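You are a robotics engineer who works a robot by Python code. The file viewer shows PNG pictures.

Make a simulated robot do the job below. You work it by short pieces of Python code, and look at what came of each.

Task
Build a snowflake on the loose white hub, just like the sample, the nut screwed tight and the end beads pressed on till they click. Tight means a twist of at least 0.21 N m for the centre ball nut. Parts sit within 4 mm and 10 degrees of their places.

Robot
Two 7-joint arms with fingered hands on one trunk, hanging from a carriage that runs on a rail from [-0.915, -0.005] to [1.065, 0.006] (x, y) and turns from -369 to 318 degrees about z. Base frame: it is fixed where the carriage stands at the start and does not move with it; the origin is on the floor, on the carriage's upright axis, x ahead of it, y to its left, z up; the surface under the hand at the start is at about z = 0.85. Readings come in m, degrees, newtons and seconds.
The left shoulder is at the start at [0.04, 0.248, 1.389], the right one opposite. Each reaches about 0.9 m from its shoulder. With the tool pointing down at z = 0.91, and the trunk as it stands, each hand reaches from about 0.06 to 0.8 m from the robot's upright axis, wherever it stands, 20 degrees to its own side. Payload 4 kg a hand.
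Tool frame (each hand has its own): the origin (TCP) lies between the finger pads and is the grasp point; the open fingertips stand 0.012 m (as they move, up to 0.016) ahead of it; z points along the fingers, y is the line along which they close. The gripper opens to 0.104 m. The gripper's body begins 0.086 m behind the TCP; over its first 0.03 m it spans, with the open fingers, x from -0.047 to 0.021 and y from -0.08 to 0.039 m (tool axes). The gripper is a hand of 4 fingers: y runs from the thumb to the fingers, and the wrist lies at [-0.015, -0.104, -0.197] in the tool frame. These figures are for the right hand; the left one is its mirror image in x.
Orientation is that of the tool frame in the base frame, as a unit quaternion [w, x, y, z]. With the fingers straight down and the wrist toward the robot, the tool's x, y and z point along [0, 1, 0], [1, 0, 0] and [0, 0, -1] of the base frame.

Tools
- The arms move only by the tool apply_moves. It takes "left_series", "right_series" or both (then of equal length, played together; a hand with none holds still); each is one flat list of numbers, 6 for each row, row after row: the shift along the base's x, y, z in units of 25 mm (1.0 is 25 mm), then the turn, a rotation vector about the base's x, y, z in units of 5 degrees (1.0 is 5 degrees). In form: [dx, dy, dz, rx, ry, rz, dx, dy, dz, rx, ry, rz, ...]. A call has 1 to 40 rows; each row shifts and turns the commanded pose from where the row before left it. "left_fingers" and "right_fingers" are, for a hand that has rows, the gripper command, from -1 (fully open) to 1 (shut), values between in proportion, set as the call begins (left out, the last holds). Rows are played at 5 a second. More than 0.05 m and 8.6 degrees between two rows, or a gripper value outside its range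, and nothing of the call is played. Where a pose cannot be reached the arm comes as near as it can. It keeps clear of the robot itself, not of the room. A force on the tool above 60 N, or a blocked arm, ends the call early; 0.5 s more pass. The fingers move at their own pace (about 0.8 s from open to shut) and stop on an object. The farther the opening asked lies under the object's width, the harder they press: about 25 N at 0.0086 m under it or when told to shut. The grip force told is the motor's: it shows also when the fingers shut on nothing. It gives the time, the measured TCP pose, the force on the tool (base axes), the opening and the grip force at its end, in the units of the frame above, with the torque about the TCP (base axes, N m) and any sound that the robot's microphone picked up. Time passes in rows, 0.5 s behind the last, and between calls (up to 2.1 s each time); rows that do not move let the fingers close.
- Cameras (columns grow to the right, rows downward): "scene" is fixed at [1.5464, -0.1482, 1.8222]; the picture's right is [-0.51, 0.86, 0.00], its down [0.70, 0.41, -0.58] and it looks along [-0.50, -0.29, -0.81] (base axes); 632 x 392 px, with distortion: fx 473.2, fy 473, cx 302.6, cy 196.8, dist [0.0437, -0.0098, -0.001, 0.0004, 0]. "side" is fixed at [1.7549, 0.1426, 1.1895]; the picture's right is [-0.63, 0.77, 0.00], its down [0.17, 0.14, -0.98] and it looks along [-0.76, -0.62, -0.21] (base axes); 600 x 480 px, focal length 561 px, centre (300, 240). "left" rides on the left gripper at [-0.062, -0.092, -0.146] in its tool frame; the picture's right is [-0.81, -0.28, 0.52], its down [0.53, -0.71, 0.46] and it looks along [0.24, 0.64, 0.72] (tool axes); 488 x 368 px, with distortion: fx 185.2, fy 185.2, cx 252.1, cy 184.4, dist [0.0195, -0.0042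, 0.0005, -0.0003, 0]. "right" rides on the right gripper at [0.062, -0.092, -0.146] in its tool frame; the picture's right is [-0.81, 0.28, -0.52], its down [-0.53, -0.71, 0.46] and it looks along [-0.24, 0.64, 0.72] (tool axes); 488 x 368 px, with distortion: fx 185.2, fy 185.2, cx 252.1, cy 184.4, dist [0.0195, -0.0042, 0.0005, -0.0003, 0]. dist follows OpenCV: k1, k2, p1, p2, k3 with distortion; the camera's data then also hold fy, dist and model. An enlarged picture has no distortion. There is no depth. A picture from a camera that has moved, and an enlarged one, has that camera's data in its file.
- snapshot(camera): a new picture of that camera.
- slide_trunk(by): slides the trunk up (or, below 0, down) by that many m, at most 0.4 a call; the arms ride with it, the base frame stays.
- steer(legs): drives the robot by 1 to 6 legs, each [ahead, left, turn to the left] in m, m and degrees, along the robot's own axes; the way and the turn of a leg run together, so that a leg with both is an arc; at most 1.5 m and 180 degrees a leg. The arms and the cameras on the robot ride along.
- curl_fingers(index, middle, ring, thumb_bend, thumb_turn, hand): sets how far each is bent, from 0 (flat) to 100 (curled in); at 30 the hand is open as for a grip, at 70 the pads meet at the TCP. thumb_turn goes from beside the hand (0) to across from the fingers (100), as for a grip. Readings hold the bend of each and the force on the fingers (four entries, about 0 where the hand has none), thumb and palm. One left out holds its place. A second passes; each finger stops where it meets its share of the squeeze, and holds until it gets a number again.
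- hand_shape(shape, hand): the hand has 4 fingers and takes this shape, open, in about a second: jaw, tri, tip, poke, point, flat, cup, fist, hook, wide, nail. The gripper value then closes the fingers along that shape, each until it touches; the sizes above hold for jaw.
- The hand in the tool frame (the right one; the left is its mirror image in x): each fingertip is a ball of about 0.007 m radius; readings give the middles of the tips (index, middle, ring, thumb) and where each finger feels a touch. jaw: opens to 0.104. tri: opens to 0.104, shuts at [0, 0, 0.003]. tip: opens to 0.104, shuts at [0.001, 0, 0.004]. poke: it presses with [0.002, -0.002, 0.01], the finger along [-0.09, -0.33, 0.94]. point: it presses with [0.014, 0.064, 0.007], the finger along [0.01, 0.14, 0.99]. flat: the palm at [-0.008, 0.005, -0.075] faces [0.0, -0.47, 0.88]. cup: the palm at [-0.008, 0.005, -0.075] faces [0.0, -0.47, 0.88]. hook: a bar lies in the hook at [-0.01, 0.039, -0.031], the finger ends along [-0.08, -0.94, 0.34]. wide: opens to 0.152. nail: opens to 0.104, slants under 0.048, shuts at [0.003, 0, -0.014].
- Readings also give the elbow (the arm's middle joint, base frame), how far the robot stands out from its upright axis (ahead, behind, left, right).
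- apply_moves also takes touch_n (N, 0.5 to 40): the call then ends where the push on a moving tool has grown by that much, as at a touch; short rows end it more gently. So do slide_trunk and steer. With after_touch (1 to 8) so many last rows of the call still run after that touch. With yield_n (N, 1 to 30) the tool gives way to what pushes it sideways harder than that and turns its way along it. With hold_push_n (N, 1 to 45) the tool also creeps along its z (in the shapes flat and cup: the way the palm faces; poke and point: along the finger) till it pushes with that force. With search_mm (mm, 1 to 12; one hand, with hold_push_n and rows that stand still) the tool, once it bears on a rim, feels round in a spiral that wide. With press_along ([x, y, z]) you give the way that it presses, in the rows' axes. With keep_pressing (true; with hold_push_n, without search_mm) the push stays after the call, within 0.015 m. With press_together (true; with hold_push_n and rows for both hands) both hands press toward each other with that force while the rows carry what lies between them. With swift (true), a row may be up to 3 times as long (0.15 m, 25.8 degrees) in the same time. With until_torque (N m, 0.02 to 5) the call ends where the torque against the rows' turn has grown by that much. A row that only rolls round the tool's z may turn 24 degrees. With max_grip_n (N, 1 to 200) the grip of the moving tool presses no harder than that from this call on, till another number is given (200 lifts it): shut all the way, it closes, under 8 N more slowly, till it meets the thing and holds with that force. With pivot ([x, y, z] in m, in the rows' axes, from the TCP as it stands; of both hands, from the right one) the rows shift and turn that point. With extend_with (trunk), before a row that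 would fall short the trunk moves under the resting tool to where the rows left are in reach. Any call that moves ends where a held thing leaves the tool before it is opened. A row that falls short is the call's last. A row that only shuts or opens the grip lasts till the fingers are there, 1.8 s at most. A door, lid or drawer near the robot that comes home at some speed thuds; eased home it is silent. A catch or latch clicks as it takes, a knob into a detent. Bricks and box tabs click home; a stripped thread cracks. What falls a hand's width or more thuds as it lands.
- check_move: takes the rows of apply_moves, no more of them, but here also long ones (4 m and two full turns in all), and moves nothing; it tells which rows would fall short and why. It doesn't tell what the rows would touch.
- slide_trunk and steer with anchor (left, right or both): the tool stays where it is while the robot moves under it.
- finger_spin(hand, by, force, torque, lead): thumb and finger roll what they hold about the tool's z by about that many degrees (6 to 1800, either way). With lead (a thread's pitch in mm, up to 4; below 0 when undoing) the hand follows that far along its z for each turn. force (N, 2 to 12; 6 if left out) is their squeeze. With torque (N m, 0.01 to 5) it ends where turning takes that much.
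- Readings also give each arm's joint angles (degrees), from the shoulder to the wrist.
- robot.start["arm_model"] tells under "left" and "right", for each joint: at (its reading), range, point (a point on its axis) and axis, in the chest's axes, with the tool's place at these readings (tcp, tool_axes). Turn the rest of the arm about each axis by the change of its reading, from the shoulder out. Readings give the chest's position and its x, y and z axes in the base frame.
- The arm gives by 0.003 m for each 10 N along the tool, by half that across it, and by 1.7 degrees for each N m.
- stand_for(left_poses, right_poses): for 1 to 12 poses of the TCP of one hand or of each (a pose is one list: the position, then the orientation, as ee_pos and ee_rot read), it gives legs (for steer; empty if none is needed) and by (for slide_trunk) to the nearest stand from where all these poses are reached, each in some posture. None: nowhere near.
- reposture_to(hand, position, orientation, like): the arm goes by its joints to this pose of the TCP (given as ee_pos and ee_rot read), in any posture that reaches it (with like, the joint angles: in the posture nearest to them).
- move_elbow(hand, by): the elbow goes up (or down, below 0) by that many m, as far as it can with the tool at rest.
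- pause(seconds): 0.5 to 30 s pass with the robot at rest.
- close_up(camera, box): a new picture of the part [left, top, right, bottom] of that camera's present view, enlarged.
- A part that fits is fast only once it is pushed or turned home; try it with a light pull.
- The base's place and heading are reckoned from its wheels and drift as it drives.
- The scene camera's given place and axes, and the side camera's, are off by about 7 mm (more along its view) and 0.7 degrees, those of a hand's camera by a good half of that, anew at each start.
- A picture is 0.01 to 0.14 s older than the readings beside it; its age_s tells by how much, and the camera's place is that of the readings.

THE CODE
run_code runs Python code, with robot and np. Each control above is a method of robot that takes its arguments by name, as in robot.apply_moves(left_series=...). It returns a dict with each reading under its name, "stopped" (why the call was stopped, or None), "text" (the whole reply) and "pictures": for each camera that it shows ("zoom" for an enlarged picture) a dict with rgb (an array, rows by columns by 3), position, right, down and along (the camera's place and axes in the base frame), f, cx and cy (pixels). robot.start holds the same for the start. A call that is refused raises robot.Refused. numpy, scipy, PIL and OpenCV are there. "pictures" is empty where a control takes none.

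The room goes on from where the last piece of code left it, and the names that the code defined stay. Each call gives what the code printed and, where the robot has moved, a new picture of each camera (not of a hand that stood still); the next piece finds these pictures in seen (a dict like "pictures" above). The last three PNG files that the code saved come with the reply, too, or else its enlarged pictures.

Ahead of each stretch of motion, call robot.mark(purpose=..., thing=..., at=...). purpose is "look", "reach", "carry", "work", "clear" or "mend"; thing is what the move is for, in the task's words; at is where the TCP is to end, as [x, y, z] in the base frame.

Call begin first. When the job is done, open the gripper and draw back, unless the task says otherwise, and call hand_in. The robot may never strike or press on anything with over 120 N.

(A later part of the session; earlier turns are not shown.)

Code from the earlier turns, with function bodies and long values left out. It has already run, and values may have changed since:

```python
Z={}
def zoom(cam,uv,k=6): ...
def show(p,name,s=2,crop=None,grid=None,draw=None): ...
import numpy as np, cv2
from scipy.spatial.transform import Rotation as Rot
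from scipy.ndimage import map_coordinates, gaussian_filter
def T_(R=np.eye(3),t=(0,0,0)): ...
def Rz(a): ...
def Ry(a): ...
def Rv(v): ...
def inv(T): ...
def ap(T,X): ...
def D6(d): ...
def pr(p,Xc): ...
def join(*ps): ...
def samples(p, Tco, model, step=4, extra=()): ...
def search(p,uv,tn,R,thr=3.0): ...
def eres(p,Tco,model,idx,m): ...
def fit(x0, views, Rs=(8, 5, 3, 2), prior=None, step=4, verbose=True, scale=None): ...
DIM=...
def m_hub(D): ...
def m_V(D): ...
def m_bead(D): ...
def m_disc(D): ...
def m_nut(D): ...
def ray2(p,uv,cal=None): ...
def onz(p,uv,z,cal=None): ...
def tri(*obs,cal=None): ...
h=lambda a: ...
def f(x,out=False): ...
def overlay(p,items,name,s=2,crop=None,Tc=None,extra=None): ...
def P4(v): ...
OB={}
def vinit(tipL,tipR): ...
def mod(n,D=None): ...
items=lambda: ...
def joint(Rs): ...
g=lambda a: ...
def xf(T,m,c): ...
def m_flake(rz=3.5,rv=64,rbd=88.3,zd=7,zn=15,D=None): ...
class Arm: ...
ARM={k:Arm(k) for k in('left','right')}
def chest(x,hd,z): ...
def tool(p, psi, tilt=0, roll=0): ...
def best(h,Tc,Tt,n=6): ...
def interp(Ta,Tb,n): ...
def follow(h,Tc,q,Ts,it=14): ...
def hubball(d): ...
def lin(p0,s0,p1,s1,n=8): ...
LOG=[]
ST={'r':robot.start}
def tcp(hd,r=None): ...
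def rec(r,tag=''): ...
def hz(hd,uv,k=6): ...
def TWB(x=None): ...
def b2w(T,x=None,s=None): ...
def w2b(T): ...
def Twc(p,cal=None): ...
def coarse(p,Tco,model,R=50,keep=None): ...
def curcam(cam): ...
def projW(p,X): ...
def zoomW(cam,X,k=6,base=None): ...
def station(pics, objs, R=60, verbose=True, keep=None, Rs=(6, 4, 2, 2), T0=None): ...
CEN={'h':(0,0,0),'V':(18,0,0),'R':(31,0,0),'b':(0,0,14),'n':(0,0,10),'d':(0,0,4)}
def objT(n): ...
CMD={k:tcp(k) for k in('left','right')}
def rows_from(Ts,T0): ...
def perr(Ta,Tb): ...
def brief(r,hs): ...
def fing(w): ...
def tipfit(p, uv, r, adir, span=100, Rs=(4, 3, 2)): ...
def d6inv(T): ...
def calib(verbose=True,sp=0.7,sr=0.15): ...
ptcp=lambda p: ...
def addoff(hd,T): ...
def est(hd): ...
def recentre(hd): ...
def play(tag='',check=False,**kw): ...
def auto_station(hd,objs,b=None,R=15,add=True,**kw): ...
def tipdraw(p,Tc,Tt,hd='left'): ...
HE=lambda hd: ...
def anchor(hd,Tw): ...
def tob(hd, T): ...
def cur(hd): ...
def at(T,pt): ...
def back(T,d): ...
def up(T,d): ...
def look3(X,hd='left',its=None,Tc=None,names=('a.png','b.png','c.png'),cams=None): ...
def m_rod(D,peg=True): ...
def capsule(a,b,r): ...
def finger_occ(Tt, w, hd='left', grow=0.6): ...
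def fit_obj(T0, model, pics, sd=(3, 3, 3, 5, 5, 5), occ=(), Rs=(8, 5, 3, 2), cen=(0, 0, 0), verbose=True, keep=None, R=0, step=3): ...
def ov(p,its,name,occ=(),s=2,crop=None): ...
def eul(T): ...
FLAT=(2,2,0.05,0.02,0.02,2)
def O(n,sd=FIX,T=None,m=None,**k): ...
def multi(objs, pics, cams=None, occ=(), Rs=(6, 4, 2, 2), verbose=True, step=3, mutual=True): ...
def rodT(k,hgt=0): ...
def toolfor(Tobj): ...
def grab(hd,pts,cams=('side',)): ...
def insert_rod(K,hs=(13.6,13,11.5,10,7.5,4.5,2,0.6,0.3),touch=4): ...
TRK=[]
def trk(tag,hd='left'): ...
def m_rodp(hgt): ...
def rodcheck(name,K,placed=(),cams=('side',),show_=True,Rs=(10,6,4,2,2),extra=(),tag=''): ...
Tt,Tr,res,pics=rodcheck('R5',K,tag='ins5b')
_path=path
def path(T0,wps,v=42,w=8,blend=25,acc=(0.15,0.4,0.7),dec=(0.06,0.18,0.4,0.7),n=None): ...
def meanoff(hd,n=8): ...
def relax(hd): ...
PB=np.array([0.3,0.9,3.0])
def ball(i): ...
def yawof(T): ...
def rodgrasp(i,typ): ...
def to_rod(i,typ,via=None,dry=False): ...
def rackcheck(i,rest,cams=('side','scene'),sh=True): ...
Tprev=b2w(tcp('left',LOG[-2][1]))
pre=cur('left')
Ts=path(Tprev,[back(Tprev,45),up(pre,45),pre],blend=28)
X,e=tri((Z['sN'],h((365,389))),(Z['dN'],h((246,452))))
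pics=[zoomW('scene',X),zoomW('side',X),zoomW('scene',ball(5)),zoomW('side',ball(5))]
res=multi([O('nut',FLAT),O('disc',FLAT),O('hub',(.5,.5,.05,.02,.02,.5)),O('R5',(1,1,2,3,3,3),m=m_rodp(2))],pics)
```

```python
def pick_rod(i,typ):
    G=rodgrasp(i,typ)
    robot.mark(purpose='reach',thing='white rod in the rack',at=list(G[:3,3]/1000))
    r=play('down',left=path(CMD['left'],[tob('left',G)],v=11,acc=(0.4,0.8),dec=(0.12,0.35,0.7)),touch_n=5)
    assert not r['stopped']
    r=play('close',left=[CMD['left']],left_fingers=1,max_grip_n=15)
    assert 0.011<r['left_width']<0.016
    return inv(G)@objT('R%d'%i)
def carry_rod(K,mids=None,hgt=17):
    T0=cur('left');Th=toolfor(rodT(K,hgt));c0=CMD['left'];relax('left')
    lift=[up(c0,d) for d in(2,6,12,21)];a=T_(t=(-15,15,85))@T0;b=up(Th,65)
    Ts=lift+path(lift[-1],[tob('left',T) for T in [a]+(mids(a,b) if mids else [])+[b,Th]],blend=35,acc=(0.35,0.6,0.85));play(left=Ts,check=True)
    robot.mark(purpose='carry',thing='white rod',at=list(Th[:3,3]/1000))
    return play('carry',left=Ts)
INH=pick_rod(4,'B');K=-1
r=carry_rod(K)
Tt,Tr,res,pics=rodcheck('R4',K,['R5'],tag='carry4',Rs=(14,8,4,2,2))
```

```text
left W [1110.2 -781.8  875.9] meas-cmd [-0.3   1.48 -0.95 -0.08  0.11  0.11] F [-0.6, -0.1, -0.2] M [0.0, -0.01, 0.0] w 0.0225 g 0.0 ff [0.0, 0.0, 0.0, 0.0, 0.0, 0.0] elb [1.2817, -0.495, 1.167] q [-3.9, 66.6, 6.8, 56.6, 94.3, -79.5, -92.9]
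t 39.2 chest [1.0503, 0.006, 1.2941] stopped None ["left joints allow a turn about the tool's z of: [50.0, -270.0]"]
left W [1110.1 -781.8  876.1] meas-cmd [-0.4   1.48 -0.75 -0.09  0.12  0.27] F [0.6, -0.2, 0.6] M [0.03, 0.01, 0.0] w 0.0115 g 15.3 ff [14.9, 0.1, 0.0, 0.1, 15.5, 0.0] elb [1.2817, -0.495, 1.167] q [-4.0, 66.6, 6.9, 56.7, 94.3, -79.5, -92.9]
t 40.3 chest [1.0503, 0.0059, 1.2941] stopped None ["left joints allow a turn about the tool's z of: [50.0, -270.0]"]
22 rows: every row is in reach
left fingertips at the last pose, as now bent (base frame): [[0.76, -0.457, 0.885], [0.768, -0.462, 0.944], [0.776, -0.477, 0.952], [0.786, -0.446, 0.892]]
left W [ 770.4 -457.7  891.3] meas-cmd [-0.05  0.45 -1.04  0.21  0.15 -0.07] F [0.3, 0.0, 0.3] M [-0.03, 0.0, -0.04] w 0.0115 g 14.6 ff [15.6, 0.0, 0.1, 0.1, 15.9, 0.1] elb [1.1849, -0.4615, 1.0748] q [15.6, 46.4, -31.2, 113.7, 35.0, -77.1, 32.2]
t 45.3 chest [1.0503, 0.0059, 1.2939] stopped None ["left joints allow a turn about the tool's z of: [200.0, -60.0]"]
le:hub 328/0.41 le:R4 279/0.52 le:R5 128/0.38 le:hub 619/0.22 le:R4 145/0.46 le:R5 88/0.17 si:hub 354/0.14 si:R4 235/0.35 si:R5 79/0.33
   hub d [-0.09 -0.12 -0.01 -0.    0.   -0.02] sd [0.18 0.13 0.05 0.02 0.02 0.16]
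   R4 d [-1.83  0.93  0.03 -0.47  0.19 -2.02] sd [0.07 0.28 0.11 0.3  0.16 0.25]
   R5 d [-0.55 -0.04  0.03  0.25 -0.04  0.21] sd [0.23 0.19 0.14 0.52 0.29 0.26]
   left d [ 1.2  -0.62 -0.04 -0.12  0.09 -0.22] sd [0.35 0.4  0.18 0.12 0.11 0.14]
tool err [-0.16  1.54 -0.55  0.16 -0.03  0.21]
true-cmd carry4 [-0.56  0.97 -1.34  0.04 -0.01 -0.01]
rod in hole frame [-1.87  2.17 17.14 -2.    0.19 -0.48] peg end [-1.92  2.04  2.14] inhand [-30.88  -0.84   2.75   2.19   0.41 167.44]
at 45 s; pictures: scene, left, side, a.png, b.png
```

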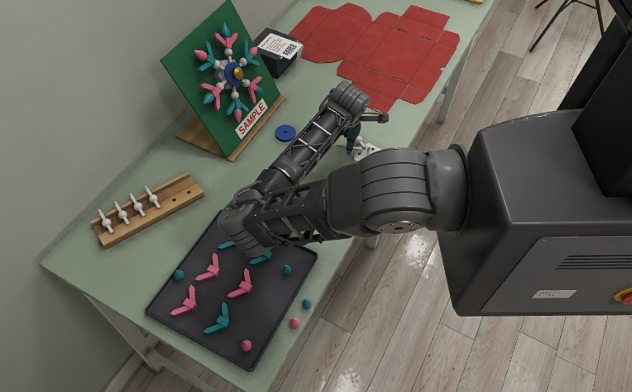

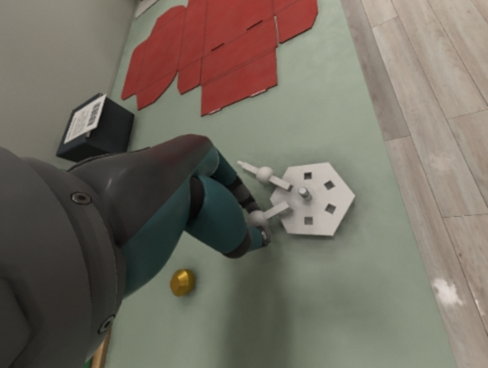

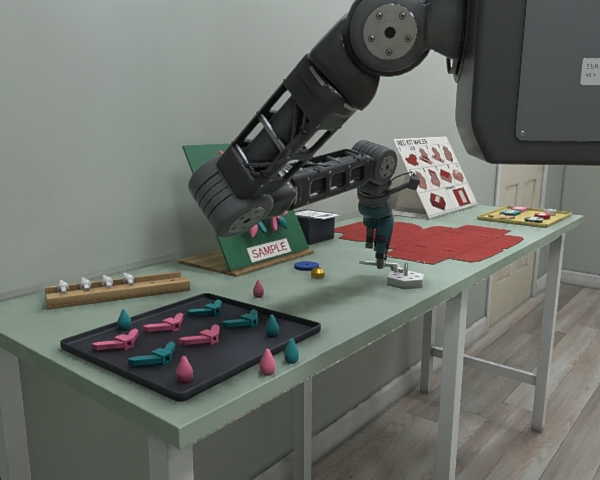

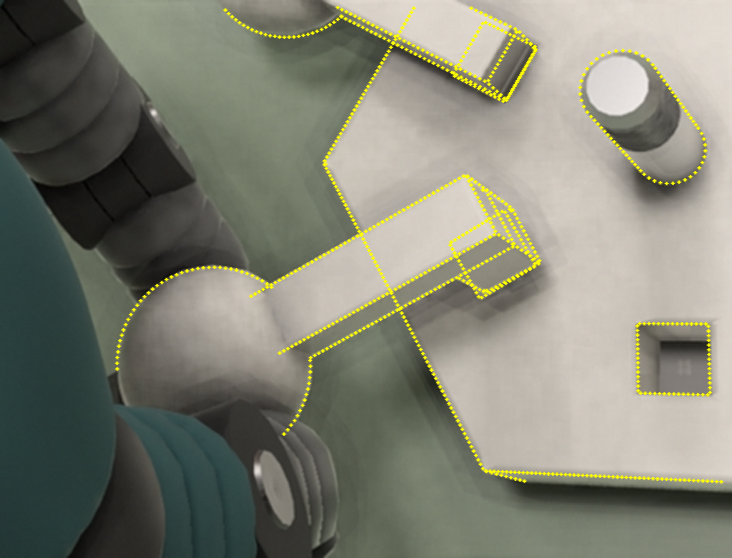

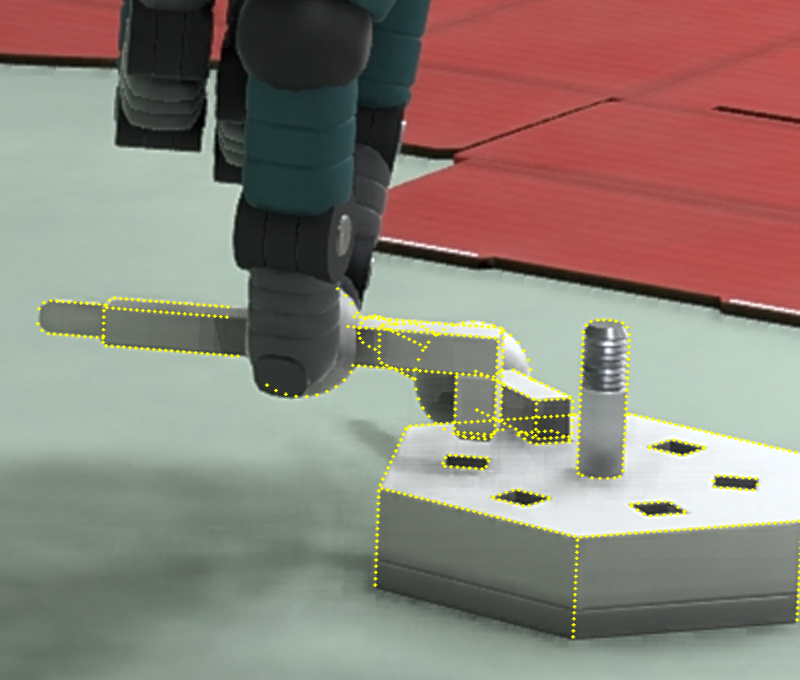

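```python
INH=inv(Tt)@Tr
HS=(15,13.4,12.4,11,9.3,6.5,3.5,1.2,0.1,-0.3)
r=insert_rod(K,HS)
Tt,Tr,res,pics=rodcheck('R4',K,['R5'],tag='ins4')
```

```text
left W [ 769.8 -459.7  874.6] meas-cmd [-0.4   0.65 -0.38 -0.12 -0.05 -0.02] F [-0.2, 0.8, 0.3] M [0.0, -0.01, 0.02] w 0.0116 g 14.8 ff [15.6, 0.0, 0.0, 0.1, 15.9, 0.0] elb [1.1806, -0.4599, 1.0711] q [15.2, 45.2, -32.1, 111.6, 32.8, -76.5, 33.6]
t 47.7 chest [1.0503, 0.0059, 1.2939] stopped None ["left joints allow a turn about the tool's z of: [200.0, -60.0]"]
le:hub 362/0.34 le:R4 231/0.40 le:R5 49/0.37 le:hub 548/0.30 le:R4 108/0.19 le:R5 87/0.23 si:hub 332/0.14 si:R4 197/0.36 si:R5 123/0.27
   hub d [ 0.02 -0.13  0.    0.    0.    0.03] sd [0.19 0.14 0.05 0.02 0.02 0.17]
   R4 d [ 0.18 -0.29  1.16  0.17 -0.22 -0.14] sd [0.08 0.29 0.11 0.46 0.18 0.26]
   R5 d [ 0.1   0.09  0.08 -0.04 -0.26  0.04] sd [0.23 0.15 0.11 0.55 0.2  0.23]
   left d [ 0.08 -1.03 -0.39 -0.17 -0.2   0.1 ] sd [0.32 0.37 0.17 0.12 0.1  0.15]
tool err [-0.32 -0.27  0.82 -0.22 -0.16  0.05]
true-cmd ins4 [-0.89  0.69 -0.53 -0.18 -0.17  0.04]
rod in hole frame [ 0.06 -0.18  0.75 -0.16 -0.22  0.17] peg end [  0.12  -0.14 -14.25] inhand [-30.82  -1.13   2.43   2.39   0.4  167.55]
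at 48 s; pictures: scene, left, side, a.png, b.png
```

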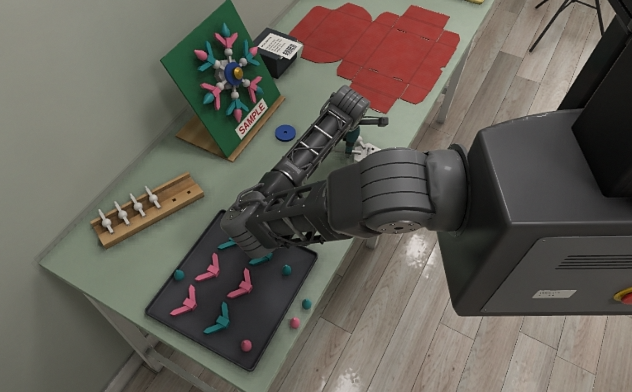

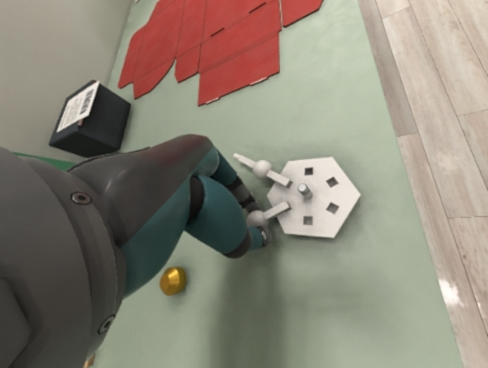

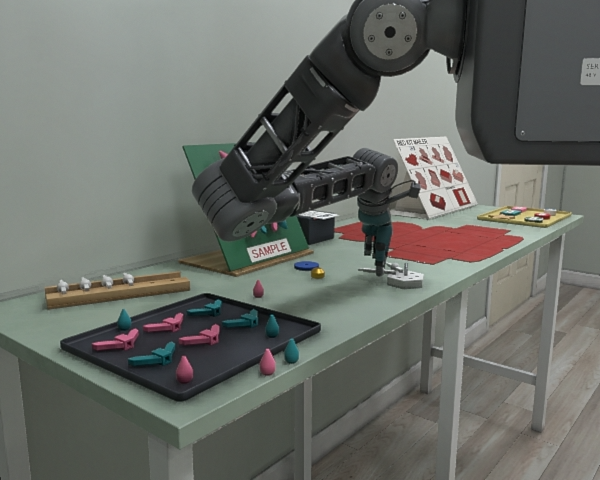

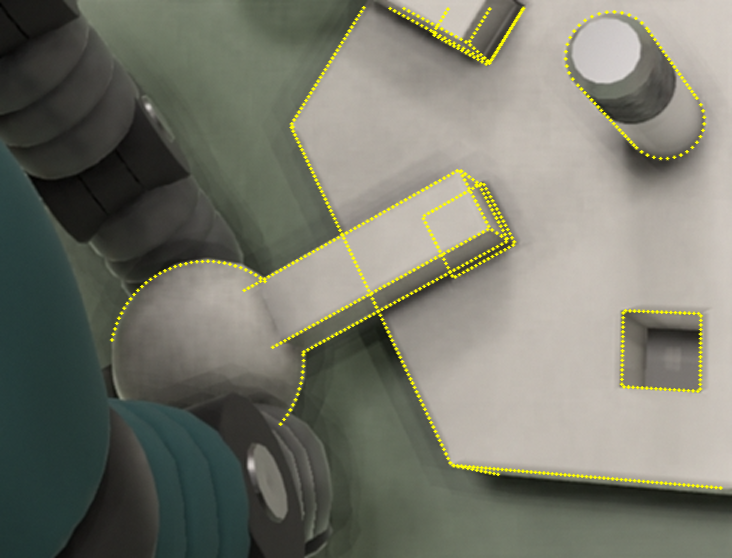

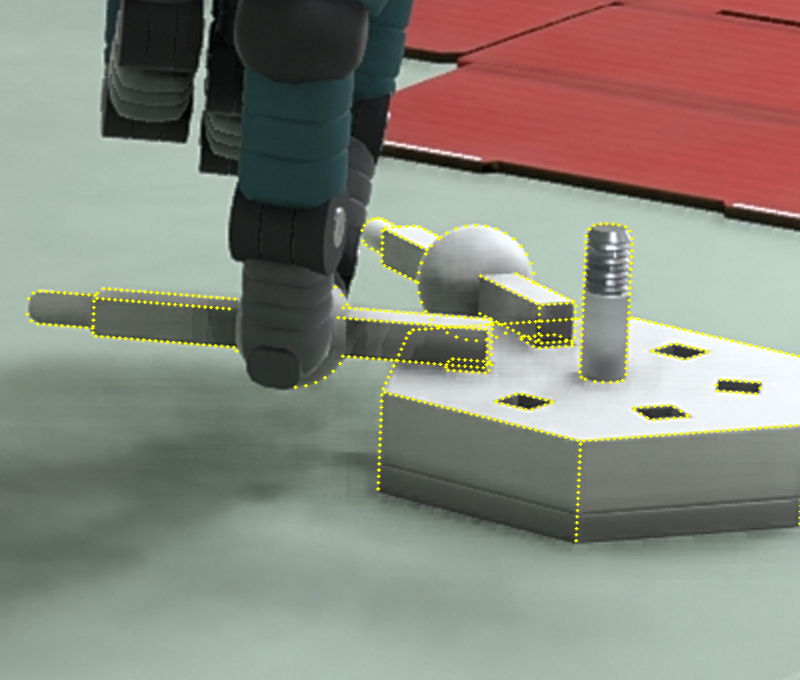

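```python
def seated(K): return rodT(K)@T_(Ry(3.2),(0.2,0,0.77))
OB['R4']=seated(K)
def to_rod(i,typ,via=None,dry=False):
    T0=cur('left');c0=CMD['left'];relax('left');G=rodgrasp(i,typ);pre=back(G,24)
    a=up(back(T0,30),50);b=up(pre,55);mids=via(a,b) if via else []
    Ts=[c0]+path(c0,[back(c0,25)]+[tob('left',T) for T in [a]+mids+[b,pre]],blend=28)
    play(left=Ts,check=True)
    if dry:return Ts
    robot.mark(purpose='reach',thing='next white rod in the rack',at=list(pre[:3,3]/1000))
    return play('pre%d'%i,left=Ts,left_fingers=fing(24.5))
r=to_rod(3,'B')
res,pics=rackcheck(3,[2,1,0],cams=('side',))
```

```text
21 rows: every row is in reach
left fingertips at the last pose, as now bent (base frame): [[1.131, -0.789, 0.894], [1.129, -0.798, 0.959], [1.122, -0.814, 0.965], [1.156, -0.8, 0.901]]
left W [1144.1 -799.4  899.4] meas-cmd [ 1.17 -1.57 -1.49 -0.19 -0.06 -0.11] F [-0.9, -0.3, 0.4] M [-0.02, 0.05, 0.02] w 0.0277 g 0.0 ff [0.0, 0.0, 0.0, 0.0, 0.0, 0.0] elb [1.2877, -0.4996, 1.1877] q [-5.5, 70.9, 6.5, 52.2, 99.5, -81.3, -97.3]
t 53.0 chest [1.0502, 0.0059, 1.2946] stopped None ["left joints allow a turn about the tool's z of: [40.0, -260.0]"]
le:R3 161/0.34 le:R2 26/0.09 le:R3 12/0.34 le:R2 369/0.64 le:R1 0/0.00 le:R2 22/0.69 le:R1 289/0.60 le:R0 0/0.00 si:R3 86/0.20 si:R2 88/0.29 si:R1 81/0.30 le:bP3 117/0.53 le:VT3 686/0.45 si:R3 0/0.00 si:R2 86/0.26 si:R1 92/0.34 si:R0 96/0.28
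   R3 d [ 0.01  2.5  -0.   -0.   -0.   -0.38] sd [0.18 0.07 0.05 0.02 0.02 0.13]
   R2 d [ 0.19  2.61  0.    0.   -0.   -0.32] sd [0.19 0.05 0.05 0.02 0.02 0.06]
   R1 d [ 0.46  2.32 -0.01  0.    0.   -0.68] sd [0.21 0.06 0.05 0.02 0.02 0.09]
   R0 d [ 0.4   2.39  0.01 -0.    0.   -0.43] sd [0.41 0.1  0.05 0.02 0.02 0.22]
   left d [ 0.55  0.28  0.43 -0.25 -0.14 -0.11] sd [0.34 0.24 0.15 0.05 0.08 0.03]
true-cmd pre3 [ 0.03 -0.91 -1.47 -0.29 -0.04  0.09]
at 53 s; pictures: scene, left, side, a.png, b.png
```

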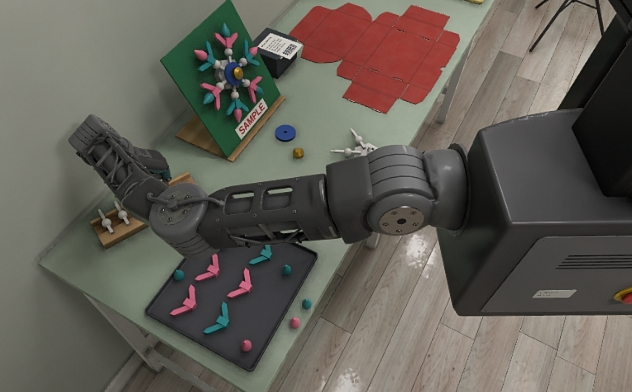

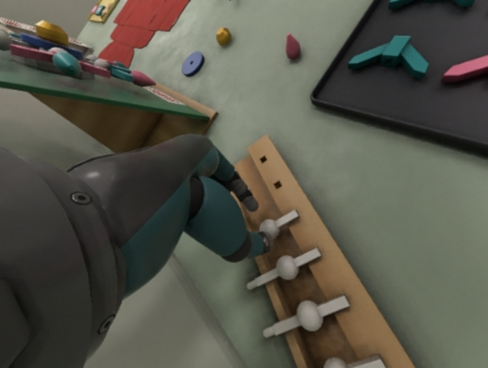

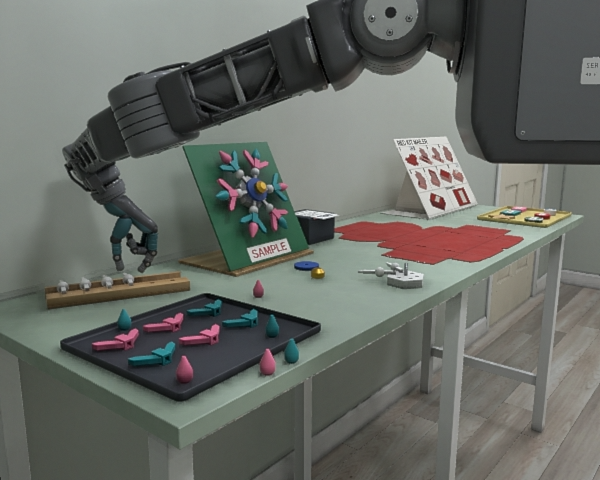

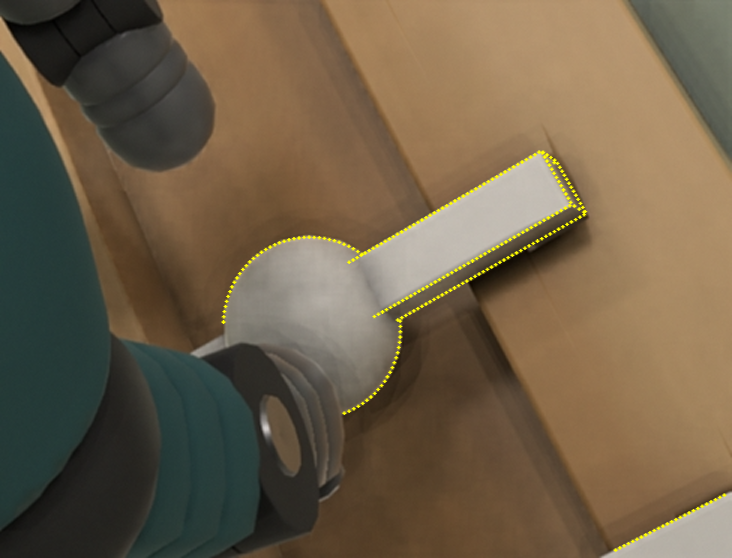

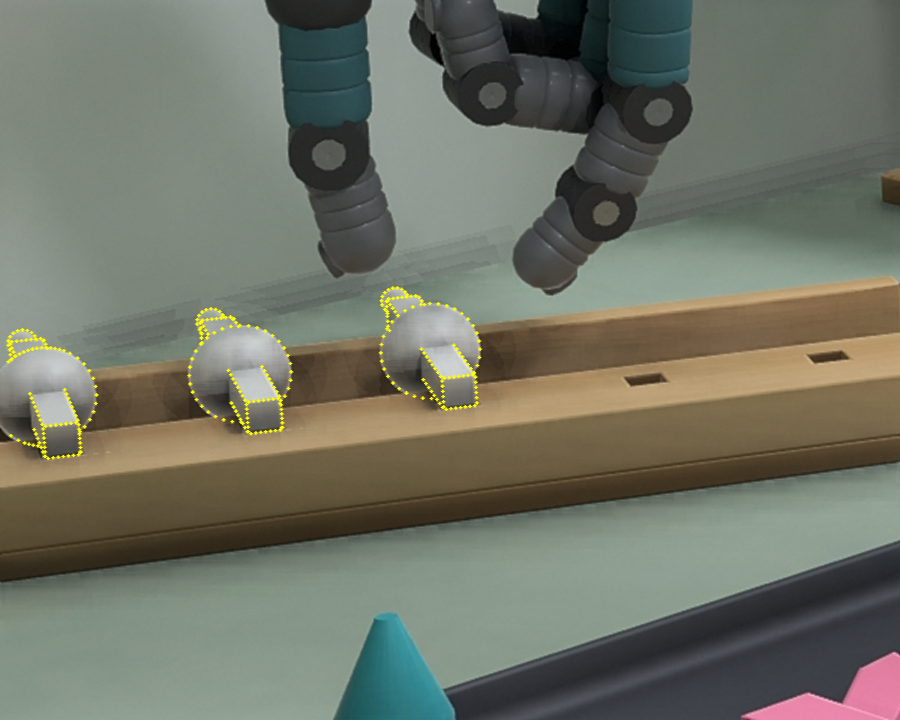

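```python
print(ST['r']['left_fingertips'],ST['r']['left_bend'])
PB=np.array([0.1,0.3,2.8])
def pick_rod(i,typ):
    G=rodgrasp(i,typ)
    robot.mark(purpose='reach',thing='white rod in the rack',at=list(G[:3,3]/1000))
    r=play('down',left=path(CMD['left'],[tob('left',G)],v=11,acc=(0.4,0.8),dec=(0.12,0.35,0.7)),touch_n=5)
    assert not r['stopped']
    r=play('close',left=[CMD['left']],left_fingers=1,max_grip_n=15)
    assert 0.009<r['left_width']<0.02 and r['left_gripper_force']>10
    return inv(G)@objT('R%d'%i)
INH=pick_rod(3,'B');K=0
INH=INH@T_(t=(31,0,0))@T_(Rz(-2))@T_(t=(-31,0,0))
r=carry_rod(K)
Tt,Tr,res,pics=rodcheck('R3',K,['R5','R4'],tag='carry3',Rs=(14,8,4,2,2))
```

```text
[[-0.001, 0.0201, 0.0035], [0.0088, -0.0034, -0.0469], [0.0238, -0.0068, -0.0563], [0.0001, -0.0215, 0.0029]] [60.0, 93.0, 95.0, 60.0, 100.0]
left W [1149.5 -798.5  875.8] meas-cmd [ 0.8   1.5  -1.91 -0.23 -0.05  0.1 ] F [-0.4, -0.1, -0.4] M [0.04, 0.0, 0.02] w 0.0277 g 0.2 ff [0.1, 0.1, 0.1, 0.0, 0.0, 0.0] elb [1.2744, -0.5033, 1.1776] q [-0.4, 68.5, 2.9, 47.7, 97.3, -81.2, -100.8]
t 54.6 chest [1.0503, 0.0059, 1.2946] stopped None ["left joints allow a turn about the tool's z of: [30.0, -250.0]"]
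left W [1149.4 -798.6  875.8] meas-cmd [ 0.7   1.4  -1.91 -0.23 -0.05  0.1 ] F [-1.1, 0.6, -0.5] M [0.0, 0.01, -0.04] w 0.0192 g 15.0 ff [11.8, 0.0, 0.0, 0.1, 12.0, 0.0] elb [1.2744, -0.5033, 1.1776] q [-0.4, 68.5, 2.9, 47.7, 97.3, -81.2, -100.8]
t 56.1 chest [1.0503, 0.0059, 1.2946] stopped None ["left joints allow a turn about the tool's z of: [30.0, -250.0]"]
25 rows: every row is in reach
left fingertips at the last pose, as now bent (base frame): [[0.8, -0.424, 0.885], [0.81, -0.418, 0.943], [0.827, -0.417, 0.952], [0.803, -0.396, 0.892]]
left W [ 802.5 -415.7  891.6] meas-cmd [ 0.85 -0.05 -0.48  0.13  0.06  0.12] F [-0.2, 0.2, -0.3] M [-0.02, 0.02, -0.01] w 0.0193 g 14.9 ff [12.7, 0.0, 0.0, 0.0, 12.7, 0.1] elb [1.1574, -0.4272, 1.0379] q [14.1, 36.9, -36.1, 119.9, 13.8, -108.5, 94.6]
t 61.6 chest [1.0506, 0.006, 1.2941] stopped None ["left joints allow a turn about the tool's z of: [270.0, -10.0]"]
le:hub 343/0.33 le:R3 136/0.85 le:R4 134/0.34 le:hub 592/0.27 le:R3 109/0.71 le:R5 116/0.35 le:R4 100/0.44 si:hub 319/0.16 si:R3 132/0.92 si:R5 57/0.23 si:R4 121/0.20
   hub d [ 0.07 -0.02  0.02 -0.    0.   -0.12] sd [0.18 0.13 0.05 0.02 0.02 0.15]
   R3 d [-1.21 -1.07 -1.17  5.59 -0.62 -2.64] sd [0.19 0.2  0.17 0.43 0.28 0.3 ]
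   R5 d [ 0.8  -0.22 -0.01 -0.26  0.16 -0.32] sd [0.24 0.15 0.17 0.65 0.29 0.22]
   R4 d [ 0.05 -0.02  0.13 -0.59 -0.02  0.11] sd [0.14 0.26 0.14 0.52 0.28 0.26]
   left d [ 0.66 -0.6   0.   -0.07  0.08 -0.01] sd [0.38 0.44 0.14 0.13 0.11 0.13]
tool err [-0.94  0.15 -0.26  0.1   0.03  0.02]
true-cmd carry3 [-1.37 -0.11 -1.17 -0.03  0.02 -0.1 ]
rod in hole frame [-1.24  0.43 15.54 -2.55 -0.49  5.6 ] peg end [-1.05  1.89  0.61] inhand [-30.94  -0.83   4.28   4.48   1.51 173.54]
at 62 s; pictures: scene, left, side, a.png, b.png
```

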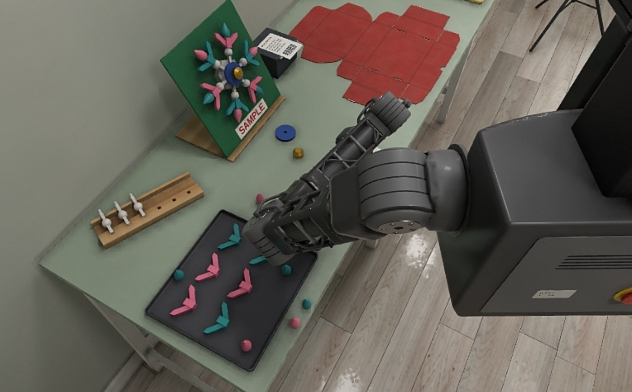

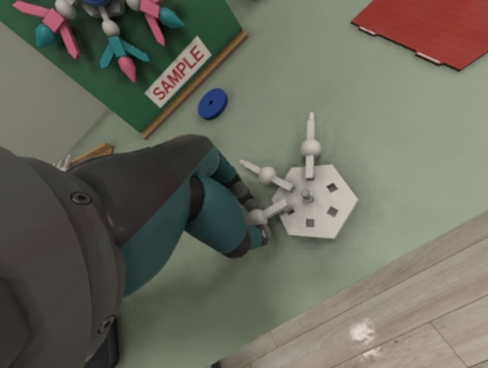

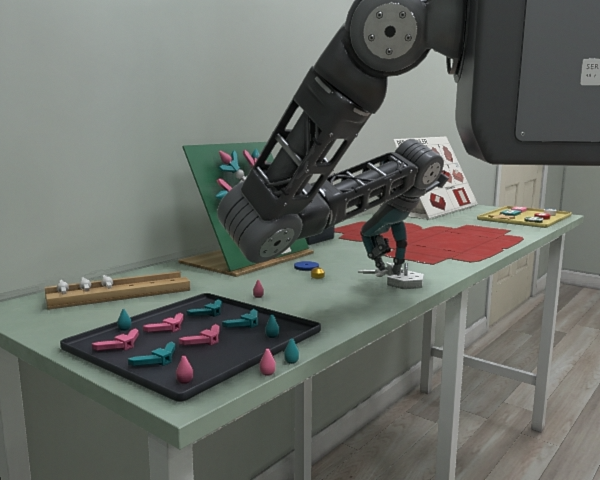

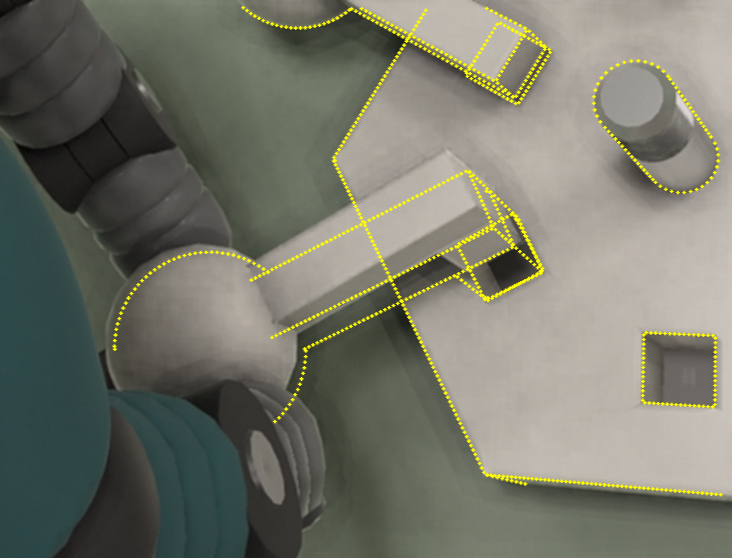

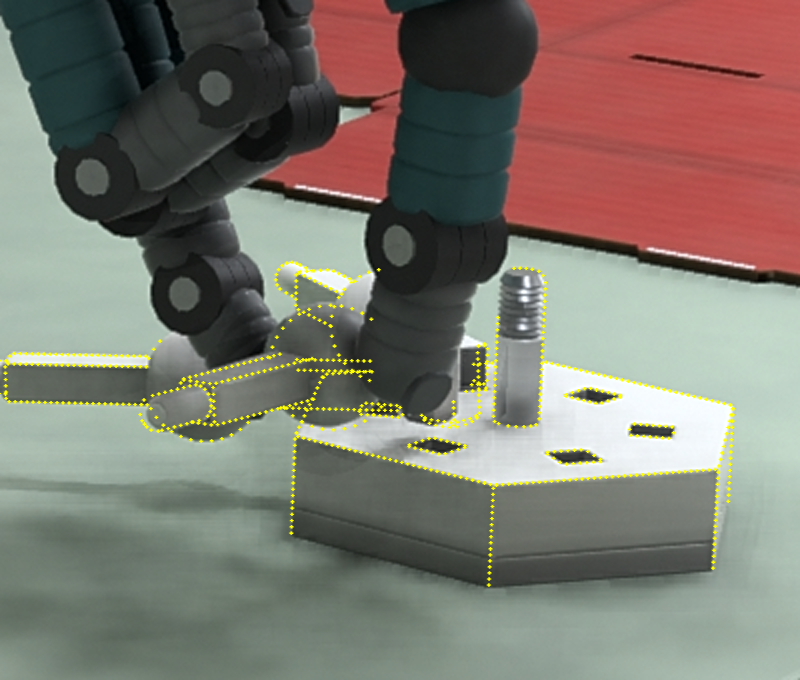

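```python
def gmaps(p,sig):
    k='_g%g'%sig
    if k not in p:
        f=gaussian_filter(p['rgb'].astype(np.float32),(0.8,0.8,0));gy,gx=np.gradient(f,axis=(0,1))
        xx=(gx*gx).sum(2);yy=(gy*gy).sum(2);xy=(gx*gy).sum(2);m=np.sqrt(xx+yy)+1e-6;w=np.sqrt(np.clip(m-0.7,0,12))
        p[k]=(gaussian_filter(w*(xx-yy)/m**2,sig),gaussian_filter(w*2*xy/m**2,sig))
    return p[k]
def gsearch(T0,model,pics,sd,cen,occ=(),keep=None,N=1500,seed=0,verbose=True):
    rs=np.random.RandomState(seed);sd=np.array(sd,float);cen=np.array(cen,float);S=[]
    for p in pics:
        Tco=inv(Twc(p))@T0;idx,uv,tn,X=samples(p,Tco,model,5,[ap(inv(T0),o) for o in occ])
        if keep is not None and len(idx): k=keep(uv,X);idx=idx[k];X=X[k]
        if len(idx)<5: continue
        A,B,_,_=model(inv(Tco)[:3,3]);D=(B-A)[idx];D/=np.linalg.norm(D,axis=1)[:,None];S.append((p,Tco,X-cen,D))
    def sc(x,sig):
        R=Rot.from_rotvec(np.radians(x[:,3:])).as_matrix();tot=np.zeros(len(x));n=0
        for p,Tco,X,D in S:
            Y=np.einsum('nij,kj->nki',R,X)+(cen+x[:,:3])[:,None];a=pr(p,ap(Tco,Y));t=pr(p,ap(Tco,Y+np.einsum('nij,kj->nki',R,D)))-a
            t/=np.linalg.norm(t,axis=2,keepdims=True)+1e-9;c,s=gmaps(p,sig);H,W=c.shape
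            u=np.clip(np.round(a[...,0]).astype(int),0,W-1);v=np.clip(np.round(a[...,1]).astype(int),0,H-1)
            tot+=(c[v,u]*(t[...,1]**2-t[...,0]**2)-s[v,u]*2*t[...,0]*t[...,1]).sum(1);n+=X.shape[0]
        return tot/n*(1-0.01*((x/sd)**2).sum(1))
    x=rs.randn(N*3,6)*sd
    for it,(sig,k) in enumerate([(4,.4),(3,.3),(2.5,.2),(2,.14),(1.5,.1),(1,.06),(1,.04),(1,0)]):
        s=sc(x,sig);o=np.argsort(-s)[:60];e=x[o]
        if k: x=np.vstack([e,e[rs.randint(0,len(e),N)]+rs.randn(N,6)*sd*k*rs.rand(N,1)*1.6])
    if verbose: print('search',e[0].round(2),'score',s[o[0]].round(2))
    return T0@T_(t=cen)@D6(e[0])@T_(t=-cen)
def rodcheck(name,K,placed=(),cams=('side',),show_=True,Rs=(5,3,2,2),extra=(),tag='',gs=True):
    Tt=cur('left');Tr=Tt@INH;Hc=objT('hub')[:3,3];hgt=(inv(rodT(K))@Tr)[2,3];m=m_rod(DIM) if hgt>11 else m_rodp(hgt)
    pics=grab('left',[ap(Tr,(12,0,-3)),Hc+(Hc-ap(Tr,(0,0,0)))*[.4,.4,0]]+[ap(Tr,e) for e in extra],cams);occ=finger_occ(Tt,20)
    objs=[O('hub',(.7,.7,.05,.02,.02,.7)),O(name,(2,2,2,2,2,2),Tr,m,ghost=True)]+[O(n,(.7,.7,.3,1,1,3),m=m_rod(DIM,False)) for n in placed]
    cam0=(Tt@HE('left'),(1.5,1.5,1.5,.3,.3,.3))
    res=multi(objs,pics,{'left':cam0},occ,(12,7,3),verbose=False)
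    Tt=res['left']@inv(HE('left'));Tr=Tt@INH;occ=finger_occ(Tt,20)
    hubs=[ap(res['hub'],q) for q in mod('hub')(np.array([100.,200,500]))[3]]
    if gs: Tr=gsearch(Tr,m,pics,(1.2,1.2,1.2,3,3,3),(31,0,0),occ+hubs)
    objs=[O('hub',(.7,.7,.05,.02,.02,.7),res['hub']),O(name,(2,2,2,3,3,3),Tr,m)]+[O(n,(.7,.7,.3,1,1,3),res[n],m_rod(DIM,False)) for n in placed]
    res=multi(objs,pics,{'left':(res['left'],(1,1,1,.15,.15,.15))},occ,Rs)
    print('hub moved',perr(res['hub'],objT('hub')).round(2));OB['hub']=res['hub']
    for n in placed: OB[n]=res[n]
    Tt=res['left']@inv(HE('left'));print('tool err',perr(Tt,cur('left')).round(2));anchor('left',Tt);trk(tag)
    Tr=res[name];E=inv(rodT(K))@Tr;print('rod in hole frame',eul(E),'peg end',ap(E,(0,0,-15)).round(2),'inhand',eul(inv(Tt)@Tr))
    if show_:
        its=[(Tr,m),(res['hub'],mod('hub'))]
        ov(pics[2 if extra else 0],its,'a.png',occ,1.5);ov(pics[-1],its,'b.png',occ,2,(100,60,500,400))
    return Tt,Tr,res,pics
TRK.pop()
Tt,Tr,res,pics=rodcheck('R3',K,['R5','R4'],tag='carry3')
```

```text
search [ 0.35 -2.13 -0.64  1.   -0.64  0.84] score 2.13
le:hub 349/0.34 le:R3 271/0.45 le:R4 137/0.33 le:hub 600/0.26 le:R3 129/0.37 le:R5 107/0.34 le:R4 112/0.38 si:hub 320/0.13 si:R3 140/0.65 si:R5 57/0.17 si:R4 117/0.26
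   hub d [-0.02  0.   -0.   -0.    0.    0.02] sd [0.18 0.13 0.05 0.02 0.02 0.11]
   R3 d [ 0.01 -0.16 -0.17  0.28 -0.27 -0.08] sd [0.18 0.17 0.13 0.28 0.21 0.18]
   R5 d [ 0.03 -0.02 -0.02 -0.12 -0.02 -0.02] sd [0.24 0.14 0.17 0.67 0.3  0.23]
   R4 d [-0.06  0.02  0.05 -0.11  0.07  0.04] sd [0.14 0.24 0.14 0.49 0.28 0.24]
   left d [ 0.02 -0.02 -0.01 -0.01 -0.   -0.03] sd [0.3  0.35 0.12 0.1  0.09 0.09]
hub moved [-0.07 -0.02  0.   -0.    0.    0.03]
tool err [-0.07 -0.04 -0.03  0.07 -0.02  0.05]
true-cmd carry3 [-1.44 -0.16 -1.21  0.04  0.   -0.05]
rod in hole frame [-0.62 -2.65 15.39  0.89 -0.91  1.45] peg end [-0.38 -2.27  0.4 ] inhand [-30.43   2.17   3.74   1.05   1.18 169.27]
at 62 s; pictures: a.png, b.png
```

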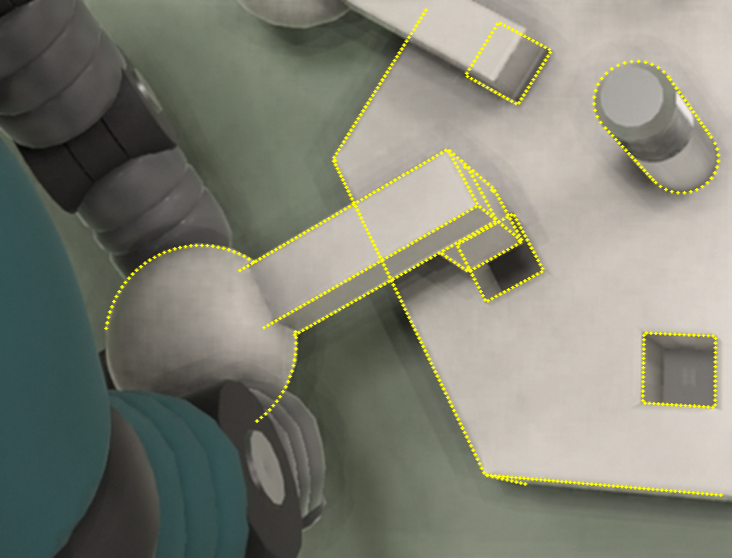

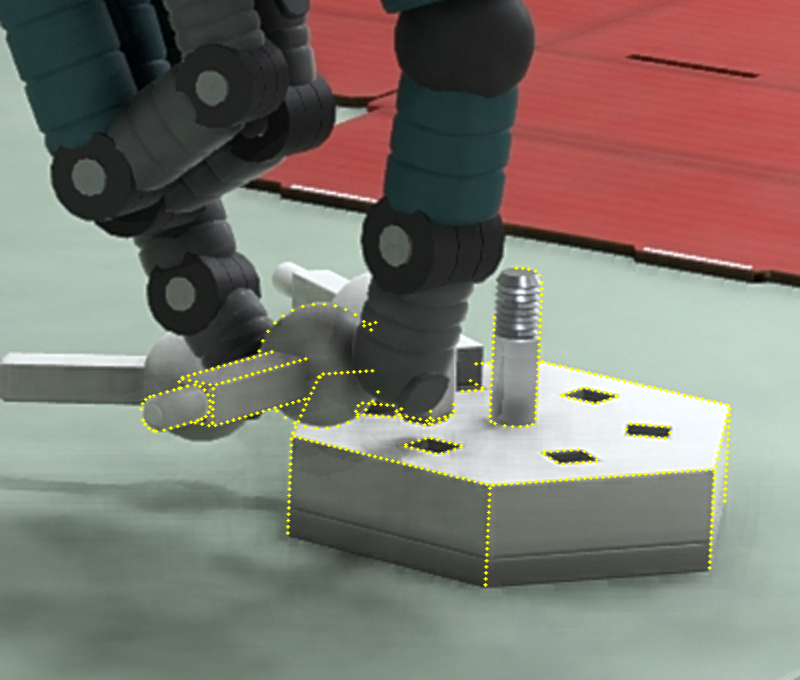

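```python
INH=inv(Tt)@Tr
HS=(14.3,13.2,12.3,11,9.3,6.5,3.5,1.2,0,-0.5)
r=insert_rod(K,HS)
Tt,Tr,res,pics=rodcheck('R3',K,['R5','R4'],tag='ins3',gs=False)
```

```text
left W [ 802.6 -413.5  874.1] meas-cmd [-0.01 -0.   -1.54  0.38  0.2  -0.02] F [-0.1, -0.4, 0.0] M [0.03, 0.0, 0.01] w 0.0194 g 14.9 ff [12.4, 0.1, 0.0, 0.0, 12.4, 0.0] elb [1.1692, -0.4254, 1.0362] q [12.4, 37.3, -37.6, 119.4, 11.2, -105.2, 95.3]
t 64.0 chest [1.0506, 0.006, 1.2941] stopped None ["left joints allow a turn about the tool's z of: [270.0, -60.0]"]
le:hub 360/0.34 le:R3 232/0.46 le:R4 64/0.41 le:hub 545/0.24 le:R3 113/0.40 le:R5 107/0.43 le:R4 103/0.30 si:hub 224/0.16 si:R3 115/0.55 si:R5 58/0.18 si:R4 144/0.22
   hub d [ 0.01  0.04 -0.   -0.    0.    0.02] sd [0.2  0.14 0.05 0.02 0.02 0.11]
   R3 d [ 0.09  0.3   0.24 -0.19  1.43 -1.24] sd [0.21 0.19 0.19 0.58 0.4  0.24]
   R5 d [-0.09  0.    0.04 -0.11  0.07  0.05] sd [0.27 0.15 0.2  0.7  0.35 0.26]
   R4 d [-0.07  0.05 -0.   -0.09 -0.03  0.  ] sd [0.12 0.31 0.12 0.54 0.21 0.45]
   left d [ 0.02 -0.02 -0.03 -0.03 -0.01 -0.03] sd [0.29 0.34 0.11 0.1  0.09 0.09]
hub moved [-0.19  0.82 -0.02 -0.    0.    0.9 ]
tool err [-0.16  0.69  0.3   0.22 -0.02  0.11]
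true-cmd ins3 [-1.59  0.53 -0.91  0.26 -0.02  0.06]
rod in hole frame [ 0.17  0.37  0.82 -2.07  1.44  0.01] peg end [ -0.21   0.38 -14.17] inhand [-30.33   1.09   2.91   2.58   0.02 169.09]
at 64 s; pictures: scene, left, side, a.png, b.png
```

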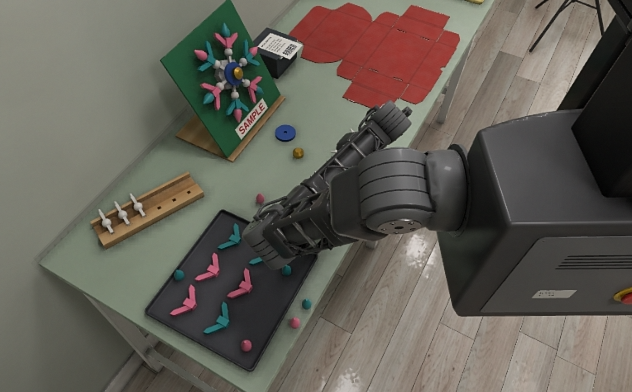

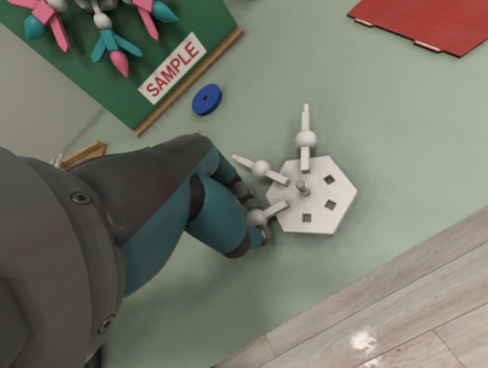

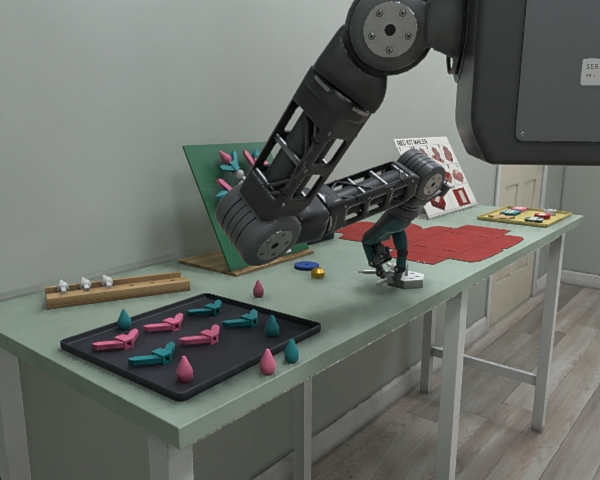

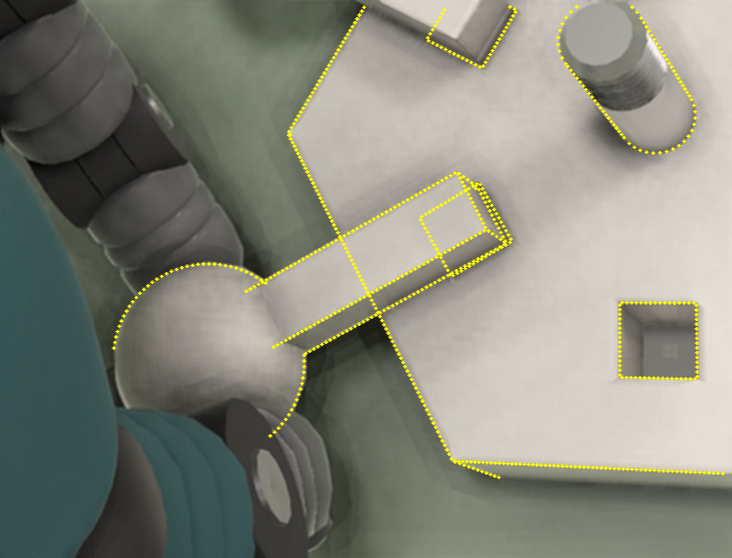

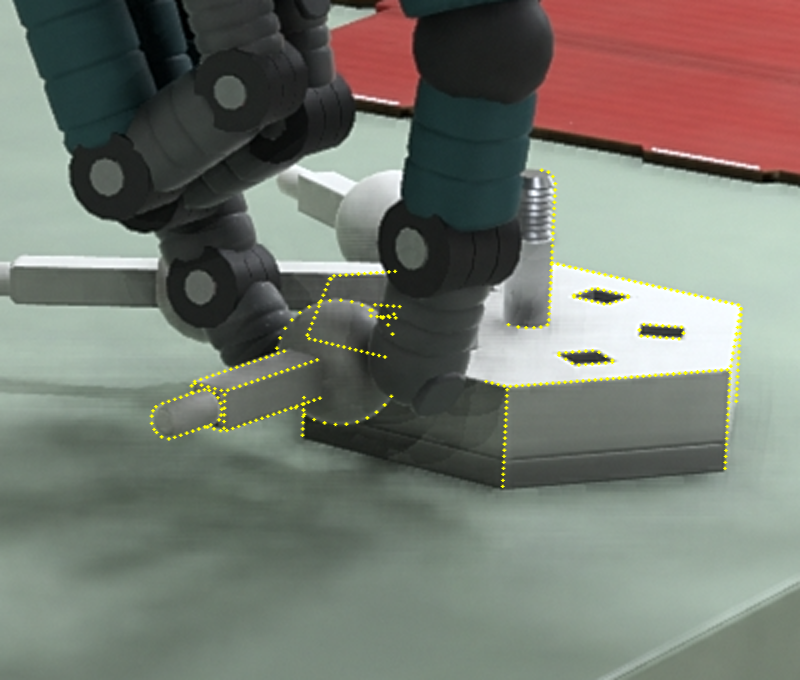

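```python
OB['R3']=seated(K)
for i in range(3): pass
Ts=to_rod(0,'A',dry=True)
Tc=T_(np.array(ST['r']['chest axes']).T,np.array(ST['r']['chest position'])*1000)
o=follow('left',Tc,ST['r']['left_joint angles'],Ts);print([ (ap(Tc,ARM['left'].fk(q,True)[1][3]).round().tolist(),int(m)) for q,e,m in o[::3]])
```

```text
24 rows: every row is in reach
left fingertips at the last pose, as now bent (base frame): [[1.275, -0.854, 0.894], [1.274, -0.844, 0.958], [1.282, -0.829, 0.966], [1.249, -0.843, 0.901]]
[([1166.0, -434.0, 1043.0], 9), ([1151.0, -481.0, 1090.0], 6), ([1220.0, -530.0, 1200.0], 14), ([1291.0, -518.0, 1288.0], 16), ([1321.0, -495.0, 1349.0], 25), ([1329.0, -486.0, 1364.0], 39), ([1321.0, -497.0, 1343.0], 43), ([1300.0, -514.0, 1295.0], 53)]
at 64 s; pictures: scene, side
```

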